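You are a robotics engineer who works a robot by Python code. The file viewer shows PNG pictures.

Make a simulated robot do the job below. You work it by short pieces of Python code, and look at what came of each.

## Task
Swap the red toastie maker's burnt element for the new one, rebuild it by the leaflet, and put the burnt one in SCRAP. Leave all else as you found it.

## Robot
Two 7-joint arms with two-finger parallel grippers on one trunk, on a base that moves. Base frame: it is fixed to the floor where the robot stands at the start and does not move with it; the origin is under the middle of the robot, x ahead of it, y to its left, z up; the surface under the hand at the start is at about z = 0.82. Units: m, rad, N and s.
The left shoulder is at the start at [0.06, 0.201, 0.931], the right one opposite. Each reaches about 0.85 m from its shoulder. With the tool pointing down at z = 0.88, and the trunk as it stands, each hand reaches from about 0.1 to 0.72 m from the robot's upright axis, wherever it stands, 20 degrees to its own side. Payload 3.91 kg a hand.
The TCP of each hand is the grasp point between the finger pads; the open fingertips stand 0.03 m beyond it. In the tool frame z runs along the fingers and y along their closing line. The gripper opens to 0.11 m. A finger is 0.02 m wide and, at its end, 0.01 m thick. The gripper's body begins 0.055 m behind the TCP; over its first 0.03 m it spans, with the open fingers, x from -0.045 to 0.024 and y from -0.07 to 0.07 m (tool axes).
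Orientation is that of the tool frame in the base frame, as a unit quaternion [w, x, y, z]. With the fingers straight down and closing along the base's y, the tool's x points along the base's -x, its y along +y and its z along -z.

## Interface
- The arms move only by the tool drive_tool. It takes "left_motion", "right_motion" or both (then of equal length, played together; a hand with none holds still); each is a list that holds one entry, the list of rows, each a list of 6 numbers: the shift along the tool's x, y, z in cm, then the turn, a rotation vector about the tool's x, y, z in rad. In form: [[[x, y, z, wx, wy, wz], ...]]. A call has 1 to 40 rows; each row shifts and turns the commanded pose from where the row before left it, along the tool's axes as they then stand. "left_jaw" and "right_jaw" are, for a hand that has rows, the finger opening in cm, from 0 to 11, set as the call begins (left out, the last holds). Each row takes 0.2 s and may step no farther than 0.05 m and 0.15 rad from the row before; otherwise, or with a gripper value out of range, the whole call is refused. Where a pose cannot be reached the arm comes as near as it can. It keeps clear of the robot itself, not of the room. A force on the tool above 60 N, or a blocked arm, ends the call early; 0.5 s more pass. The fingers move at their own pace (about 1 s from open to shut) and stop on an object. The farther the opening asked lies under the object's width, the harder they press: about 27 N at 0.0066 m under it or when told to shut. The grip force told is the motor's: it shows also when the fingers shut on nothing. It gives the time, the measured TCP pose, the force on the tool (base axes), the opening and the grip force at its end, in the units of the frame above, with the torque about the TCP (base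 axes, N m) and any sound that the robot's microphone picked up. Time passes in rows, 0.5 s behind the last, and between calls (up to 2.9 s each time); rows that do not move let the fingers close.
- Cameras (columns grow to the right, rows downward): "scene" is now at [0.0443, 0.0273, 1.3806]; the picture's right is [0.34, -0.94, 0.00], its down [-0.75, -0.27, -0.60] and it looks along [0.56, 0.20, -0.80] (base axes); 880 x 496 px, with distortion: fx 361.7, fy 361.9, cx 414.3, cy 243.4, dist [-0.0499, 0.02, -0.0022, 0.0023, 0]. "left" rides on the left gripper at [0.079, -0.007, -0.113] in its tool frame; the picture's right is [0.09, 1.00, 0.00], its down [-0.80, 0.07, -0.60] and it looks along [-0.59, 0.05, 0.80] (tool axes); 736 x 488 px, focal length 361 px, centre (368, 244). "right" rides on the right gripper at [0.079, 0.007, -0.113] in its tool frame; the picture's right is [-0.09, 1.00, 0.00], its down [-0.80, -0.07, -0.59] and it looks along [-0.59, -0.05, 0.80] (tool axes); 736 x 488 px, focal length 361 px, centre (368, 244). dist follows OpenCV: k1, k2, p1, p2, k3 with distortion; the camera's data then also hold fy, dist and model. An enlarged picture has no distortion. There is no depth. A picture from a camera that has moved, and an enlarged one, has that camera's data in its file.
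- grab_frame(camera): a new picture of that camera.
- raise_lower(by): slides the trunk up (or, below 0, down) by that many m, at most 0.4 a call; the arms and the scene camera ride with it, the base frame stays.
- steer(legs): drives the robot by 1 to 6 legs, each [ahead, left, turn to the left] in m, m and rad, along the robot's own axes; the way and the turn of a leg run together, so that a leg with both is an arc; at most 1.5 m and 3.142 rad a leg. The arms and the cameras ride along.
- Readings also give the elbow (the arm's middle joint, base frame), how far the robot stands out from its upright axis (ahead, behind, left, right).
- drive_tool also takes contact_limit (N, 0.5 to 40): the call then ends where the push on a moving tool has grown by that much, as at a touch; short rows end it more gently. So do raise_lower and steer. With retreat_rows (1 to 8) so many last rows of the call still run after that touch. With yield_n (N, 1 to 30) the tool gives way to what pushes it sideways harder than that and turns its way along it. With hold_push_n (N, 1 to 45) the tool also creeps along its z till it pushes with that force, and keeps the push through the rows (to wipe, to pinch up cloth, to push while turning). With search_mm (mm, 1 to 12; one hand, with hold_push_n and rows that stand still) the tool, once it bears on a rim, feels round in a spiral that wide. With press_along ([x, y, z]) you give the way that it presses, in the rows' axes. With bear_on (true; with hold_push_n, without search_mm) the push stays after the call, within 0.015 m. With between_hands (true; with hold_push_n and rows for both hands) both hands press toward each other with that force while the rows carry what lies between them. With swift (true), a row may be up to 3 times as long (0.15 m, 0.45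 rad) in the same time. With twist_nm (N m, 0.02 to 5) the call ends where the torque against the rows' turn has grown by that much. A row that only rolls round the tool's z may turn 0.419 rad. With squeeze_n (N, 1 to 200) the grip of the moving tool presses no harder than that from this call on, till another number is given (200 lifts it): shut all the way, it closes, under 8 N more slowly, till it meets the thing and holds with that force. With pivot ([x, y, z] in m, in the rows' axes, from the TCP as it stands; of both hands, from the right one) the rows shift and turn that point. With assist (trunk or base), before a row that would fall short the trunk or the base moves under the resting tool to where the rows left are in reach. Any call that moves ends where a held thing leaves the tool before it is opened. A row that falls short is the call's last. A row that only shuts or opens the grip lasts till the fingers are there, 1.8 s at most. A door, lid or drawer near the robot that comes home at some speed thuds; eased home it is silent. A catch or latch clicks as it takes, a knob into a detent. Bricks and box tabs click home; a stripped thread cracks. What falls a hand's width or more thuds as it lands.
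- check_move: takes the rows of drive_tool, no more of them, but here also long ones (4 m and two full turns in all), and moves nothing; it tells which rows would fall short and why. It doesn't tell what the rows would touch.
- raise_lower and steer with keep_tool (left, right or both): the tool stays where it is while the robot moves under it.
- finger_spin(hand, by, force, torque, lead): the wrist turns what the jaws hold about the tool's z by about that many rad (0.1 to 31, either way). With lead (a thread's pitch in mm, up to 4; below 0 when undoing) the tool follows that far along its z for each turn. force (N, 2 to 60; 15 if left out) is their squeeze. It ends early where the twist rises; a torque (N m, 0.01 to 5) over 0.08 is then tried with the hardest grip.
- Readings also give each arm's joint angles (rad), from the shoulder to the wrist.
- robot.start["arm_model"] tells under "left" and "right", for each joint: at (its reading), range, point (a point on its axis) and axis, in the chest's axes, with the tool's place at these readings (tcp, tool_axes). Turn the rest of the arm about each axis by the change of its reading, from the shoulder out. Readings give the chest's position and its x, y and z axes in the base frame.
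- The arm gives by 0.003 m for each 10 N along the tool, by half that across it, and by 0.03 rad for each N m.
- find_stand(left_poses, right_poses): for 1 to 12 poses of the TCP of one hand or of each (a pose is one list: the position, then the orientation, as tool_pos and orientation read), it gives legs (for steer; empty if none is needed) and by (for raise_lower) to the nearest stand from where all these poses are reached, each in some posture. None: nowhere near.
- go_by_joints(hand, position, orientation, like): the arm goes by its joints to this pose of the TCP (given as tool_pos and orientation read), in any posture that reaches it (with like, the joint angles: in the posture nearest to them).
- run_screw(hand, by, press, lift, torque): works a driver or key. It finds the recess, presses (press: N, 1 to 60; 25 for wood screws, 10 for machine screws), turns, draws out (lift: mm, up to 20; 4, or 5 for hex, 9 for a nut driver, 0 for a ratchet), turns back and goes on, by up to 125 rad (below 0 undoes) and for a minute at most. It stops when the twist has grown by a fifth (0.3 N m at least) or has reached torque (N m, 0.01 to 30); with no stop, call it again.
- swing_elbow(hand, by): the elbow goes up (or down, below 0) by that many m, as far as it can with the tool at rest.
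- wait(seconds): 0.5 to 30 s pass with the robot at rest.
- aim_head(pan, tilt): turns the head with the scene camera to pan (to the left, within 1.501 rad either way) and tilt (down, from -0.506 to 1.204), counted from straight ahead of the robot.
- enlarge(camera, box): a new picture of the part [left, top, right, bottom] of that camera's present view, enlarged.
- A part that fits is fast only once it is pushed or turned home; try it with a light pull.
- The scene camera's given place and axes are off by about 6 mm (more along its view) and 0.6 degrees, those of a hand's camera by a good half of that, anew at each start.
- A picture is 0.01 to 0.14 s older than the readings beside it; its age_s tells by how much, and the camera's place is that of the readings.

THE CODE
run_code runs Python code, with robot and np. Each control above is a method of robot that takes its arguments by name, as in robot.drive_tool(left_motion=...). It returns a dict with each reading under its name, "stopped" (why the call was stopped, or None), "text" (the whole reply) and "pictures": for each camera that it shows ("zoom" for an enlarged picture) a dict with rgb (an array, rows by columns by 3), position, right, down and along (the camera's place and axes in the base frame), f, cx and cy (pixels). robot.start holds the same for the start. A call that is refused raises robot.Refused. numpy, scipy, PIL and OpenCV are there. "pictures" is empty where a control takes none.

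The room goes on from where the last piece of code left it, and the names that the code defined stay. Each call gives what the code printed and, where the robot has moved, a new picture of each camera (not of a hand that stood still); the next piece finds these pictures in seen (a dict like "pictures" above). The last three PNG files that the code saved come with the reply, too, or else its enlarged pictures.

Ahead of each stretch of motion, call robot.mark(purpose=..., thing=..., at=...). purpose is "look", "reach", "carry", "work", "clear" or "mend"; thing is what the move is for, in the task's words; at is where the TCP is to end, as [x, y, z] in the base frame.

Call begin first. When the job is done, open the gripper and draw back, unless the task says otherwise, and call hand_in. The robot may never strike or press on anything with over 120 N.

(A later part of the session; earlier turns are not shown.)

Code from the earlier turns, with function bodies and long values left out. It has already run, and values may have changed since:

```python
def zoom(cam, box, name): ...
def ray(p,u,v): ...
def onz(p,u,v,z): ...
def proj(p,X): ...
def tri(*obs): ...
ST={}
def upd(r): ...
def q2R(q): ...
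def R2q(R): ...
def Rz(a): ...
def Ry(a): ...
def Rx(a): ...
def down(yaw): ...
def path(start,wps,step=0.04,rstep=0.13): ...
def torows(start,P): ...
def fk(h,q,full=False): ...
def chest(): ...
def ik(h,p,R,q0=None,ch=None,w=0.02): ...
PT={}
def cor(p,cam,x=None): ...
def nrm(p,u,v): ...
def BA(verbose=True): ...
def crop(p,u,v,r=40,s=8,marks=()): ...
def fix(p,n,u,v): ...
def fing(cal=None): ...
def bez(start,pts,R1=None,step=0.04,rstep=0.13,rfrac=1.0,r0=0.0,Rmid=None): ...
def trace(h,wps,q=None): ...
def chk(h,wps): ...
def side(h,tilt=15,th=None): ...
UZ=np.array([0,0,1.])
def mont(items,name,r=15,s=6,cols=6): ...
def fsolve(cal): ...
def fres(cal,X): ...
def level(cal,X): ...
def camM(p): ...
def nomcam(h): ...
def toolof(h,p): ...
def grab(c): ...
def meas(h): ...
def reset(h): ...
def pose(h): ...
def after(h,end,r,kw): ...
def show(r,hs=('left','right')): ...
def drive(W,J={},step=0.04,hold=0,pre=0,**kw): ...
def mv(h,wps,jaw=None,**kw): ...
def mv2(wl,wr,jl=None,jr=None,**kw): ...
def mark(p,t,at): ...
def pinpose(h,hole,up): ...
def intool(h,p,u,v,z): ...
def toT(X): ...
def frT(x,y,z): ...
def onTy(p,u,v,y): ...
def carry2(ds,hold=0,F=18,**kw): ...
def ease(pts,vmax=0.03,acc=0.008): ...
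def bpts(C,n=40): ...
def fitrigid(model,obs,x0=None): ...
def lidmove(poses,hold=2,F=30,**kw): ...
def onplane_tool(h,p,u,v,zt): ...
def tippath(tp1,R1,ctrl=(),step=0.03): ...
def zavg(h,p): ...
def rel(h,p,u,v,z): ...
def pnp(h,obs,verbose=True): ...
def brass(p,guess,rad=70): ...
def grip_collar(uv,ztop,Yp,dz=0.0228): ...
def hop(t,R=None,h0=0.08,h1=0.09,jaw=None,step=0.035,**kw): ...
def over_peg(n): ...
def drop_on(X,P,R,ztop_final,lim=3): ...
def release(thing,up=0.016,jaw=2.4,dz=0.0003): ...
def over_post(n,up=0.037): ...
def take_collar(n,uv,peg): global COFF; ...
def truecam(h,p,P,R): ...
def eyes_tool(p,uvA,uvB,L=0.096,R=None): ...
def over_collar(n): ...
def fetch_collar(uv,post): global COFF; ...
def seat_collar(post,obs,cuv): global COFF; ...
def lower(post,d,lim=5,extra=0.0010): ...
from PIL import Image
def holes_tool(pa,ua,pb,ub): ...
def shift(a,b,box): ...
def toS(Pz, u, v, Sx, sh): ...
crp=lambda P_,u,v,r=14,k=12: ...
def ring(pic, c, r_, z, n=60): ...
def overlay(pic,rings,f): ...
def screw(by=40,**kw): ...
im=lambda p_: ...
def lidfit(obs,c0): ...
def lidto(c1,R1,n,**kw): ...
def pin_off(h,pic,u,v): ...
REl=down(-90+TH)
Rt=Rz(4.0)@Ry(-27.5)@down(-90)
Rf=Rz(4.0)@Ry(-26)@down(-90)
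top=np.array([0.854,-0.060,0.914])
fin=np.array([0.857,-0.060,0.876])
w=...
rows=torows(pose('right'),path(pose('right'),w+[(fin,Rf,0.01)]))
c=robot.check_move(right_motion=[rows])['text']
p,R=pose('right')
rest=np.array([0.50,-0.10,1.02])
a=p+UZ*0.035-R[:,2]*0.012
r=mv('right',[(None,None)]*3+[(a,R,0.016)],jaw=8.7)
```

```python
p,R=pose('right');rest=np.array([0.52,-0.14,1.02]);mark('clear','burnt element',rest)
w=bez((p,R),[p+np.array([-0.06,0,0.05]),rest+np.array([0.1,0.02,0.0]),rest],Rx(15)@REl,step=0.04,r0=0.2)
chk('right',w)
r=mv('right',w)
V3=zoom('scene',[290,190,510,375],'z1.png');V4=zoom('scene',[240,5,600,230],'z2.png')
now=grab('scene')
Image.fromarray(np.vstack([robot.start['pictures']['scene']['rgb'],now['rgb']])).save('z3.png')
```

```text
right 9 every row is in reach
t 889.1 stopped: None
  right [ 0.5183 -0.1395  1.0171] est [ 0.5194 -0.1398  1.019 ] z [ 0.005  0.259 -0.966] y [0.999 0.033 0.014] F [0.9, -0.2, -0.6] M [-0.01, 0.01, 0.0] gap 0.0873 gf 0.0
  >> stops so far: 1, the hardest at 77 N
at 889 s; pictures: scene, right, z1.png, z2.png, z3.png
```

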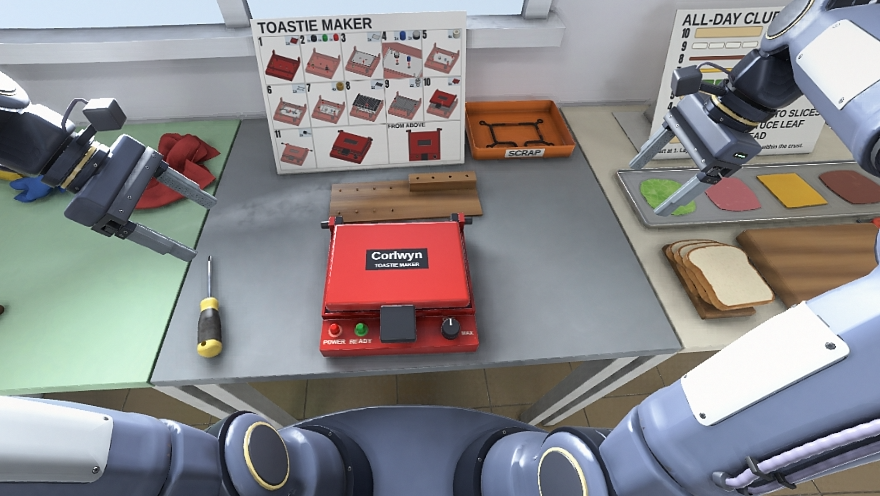

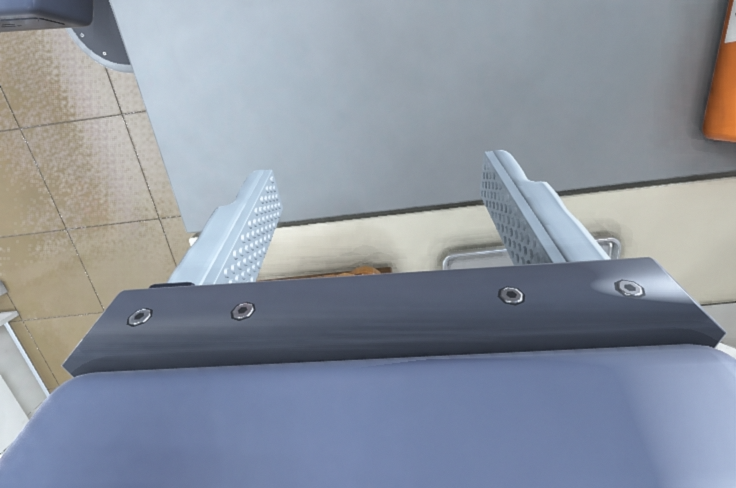

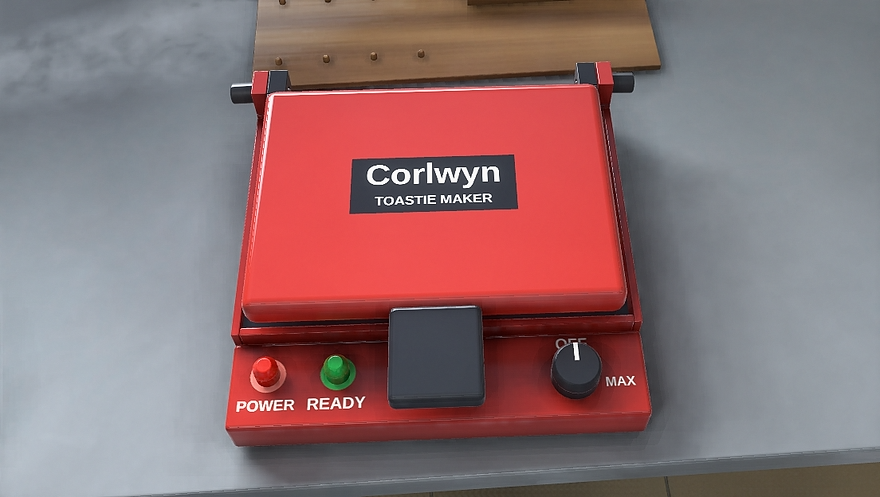

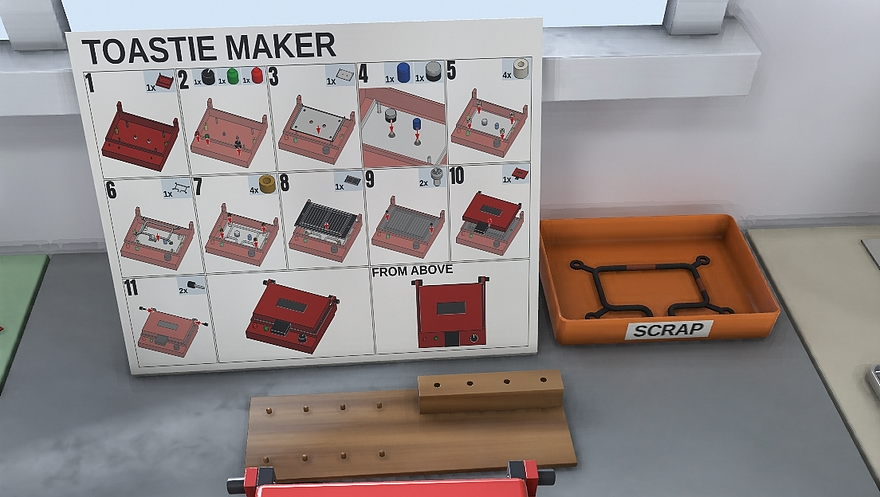

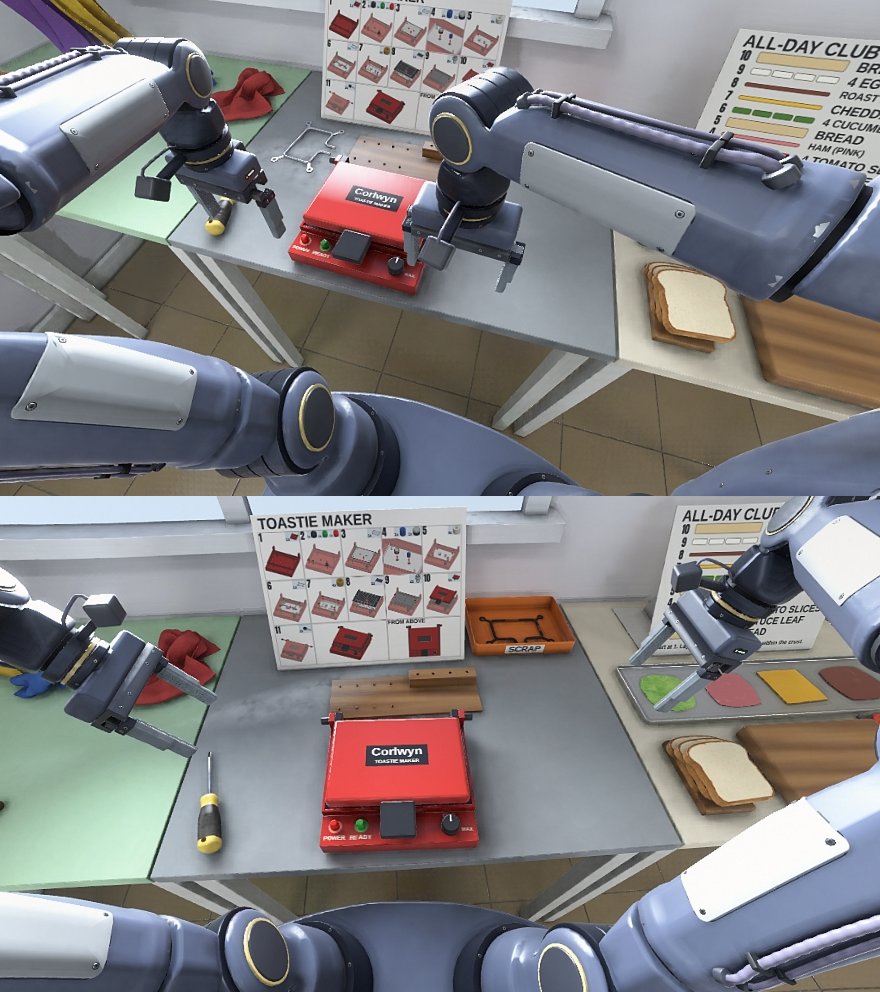

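```python
A=zoom('scene',[300,205,360,245],'a.png');B=zoom('scene',[440,200,500,240],'b.png');C=zoom('scene',[150,245,270,365],'z2.png')
Image.fromarray(np.hstack([A['rgb'],B['rgb']])).save('z1.png')
now=cor(grab('scene'),'scene');print('driver tip',onz(now,210,256,0.826).round(3),'was',PT['dtip'].round(3))
print(ST['left_finger_gap'],ST['right_finger_gap'])
```

```text
driver tip [0.502 0.607 0.826] was [0.5   0.607 0.828]
0.0806 0.0873
at 889 s; pictures: b.png, z2.png, z1.png
```

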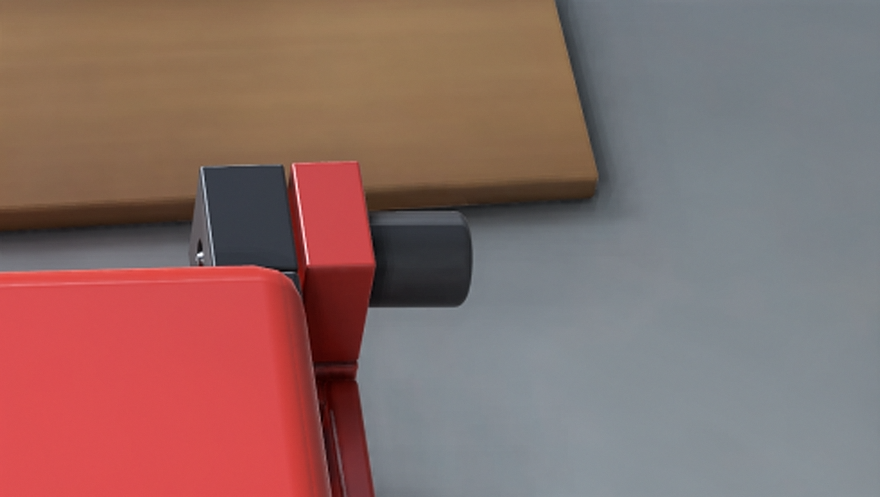

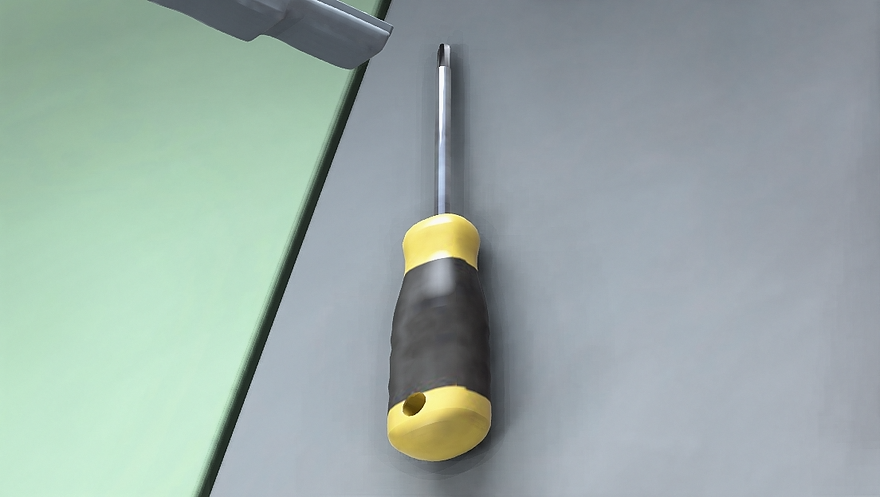

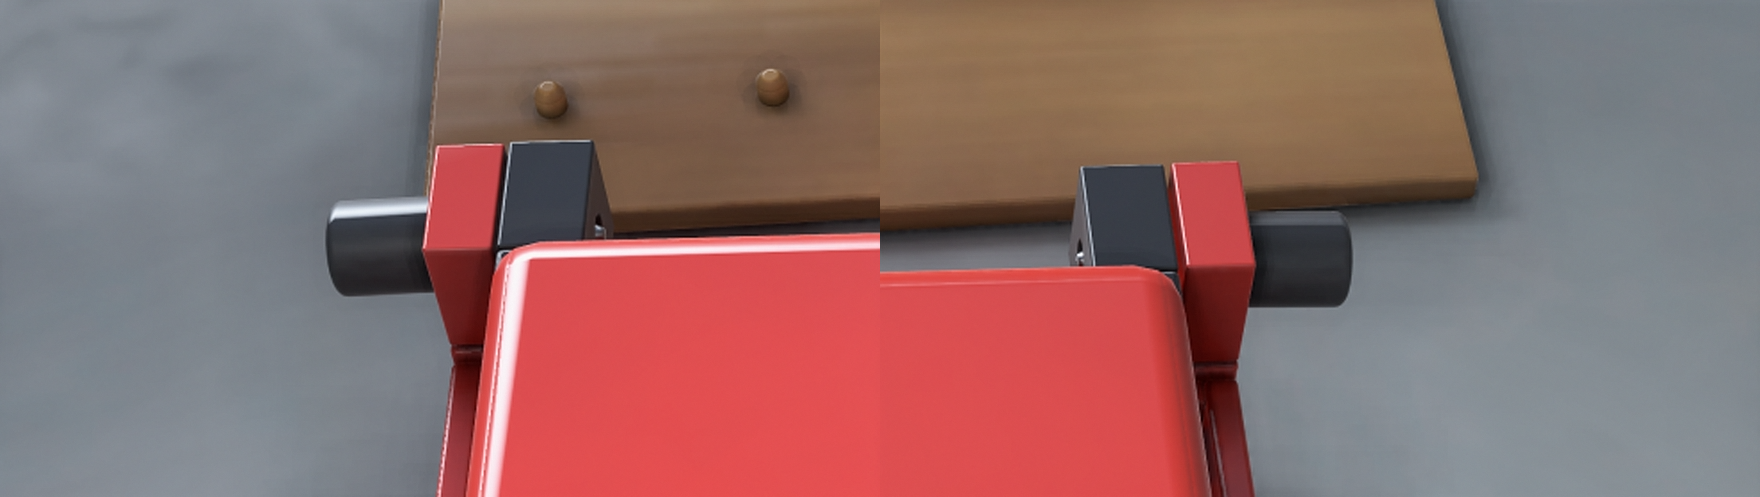

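Request:
hand_in()

```text
Handed in.
```

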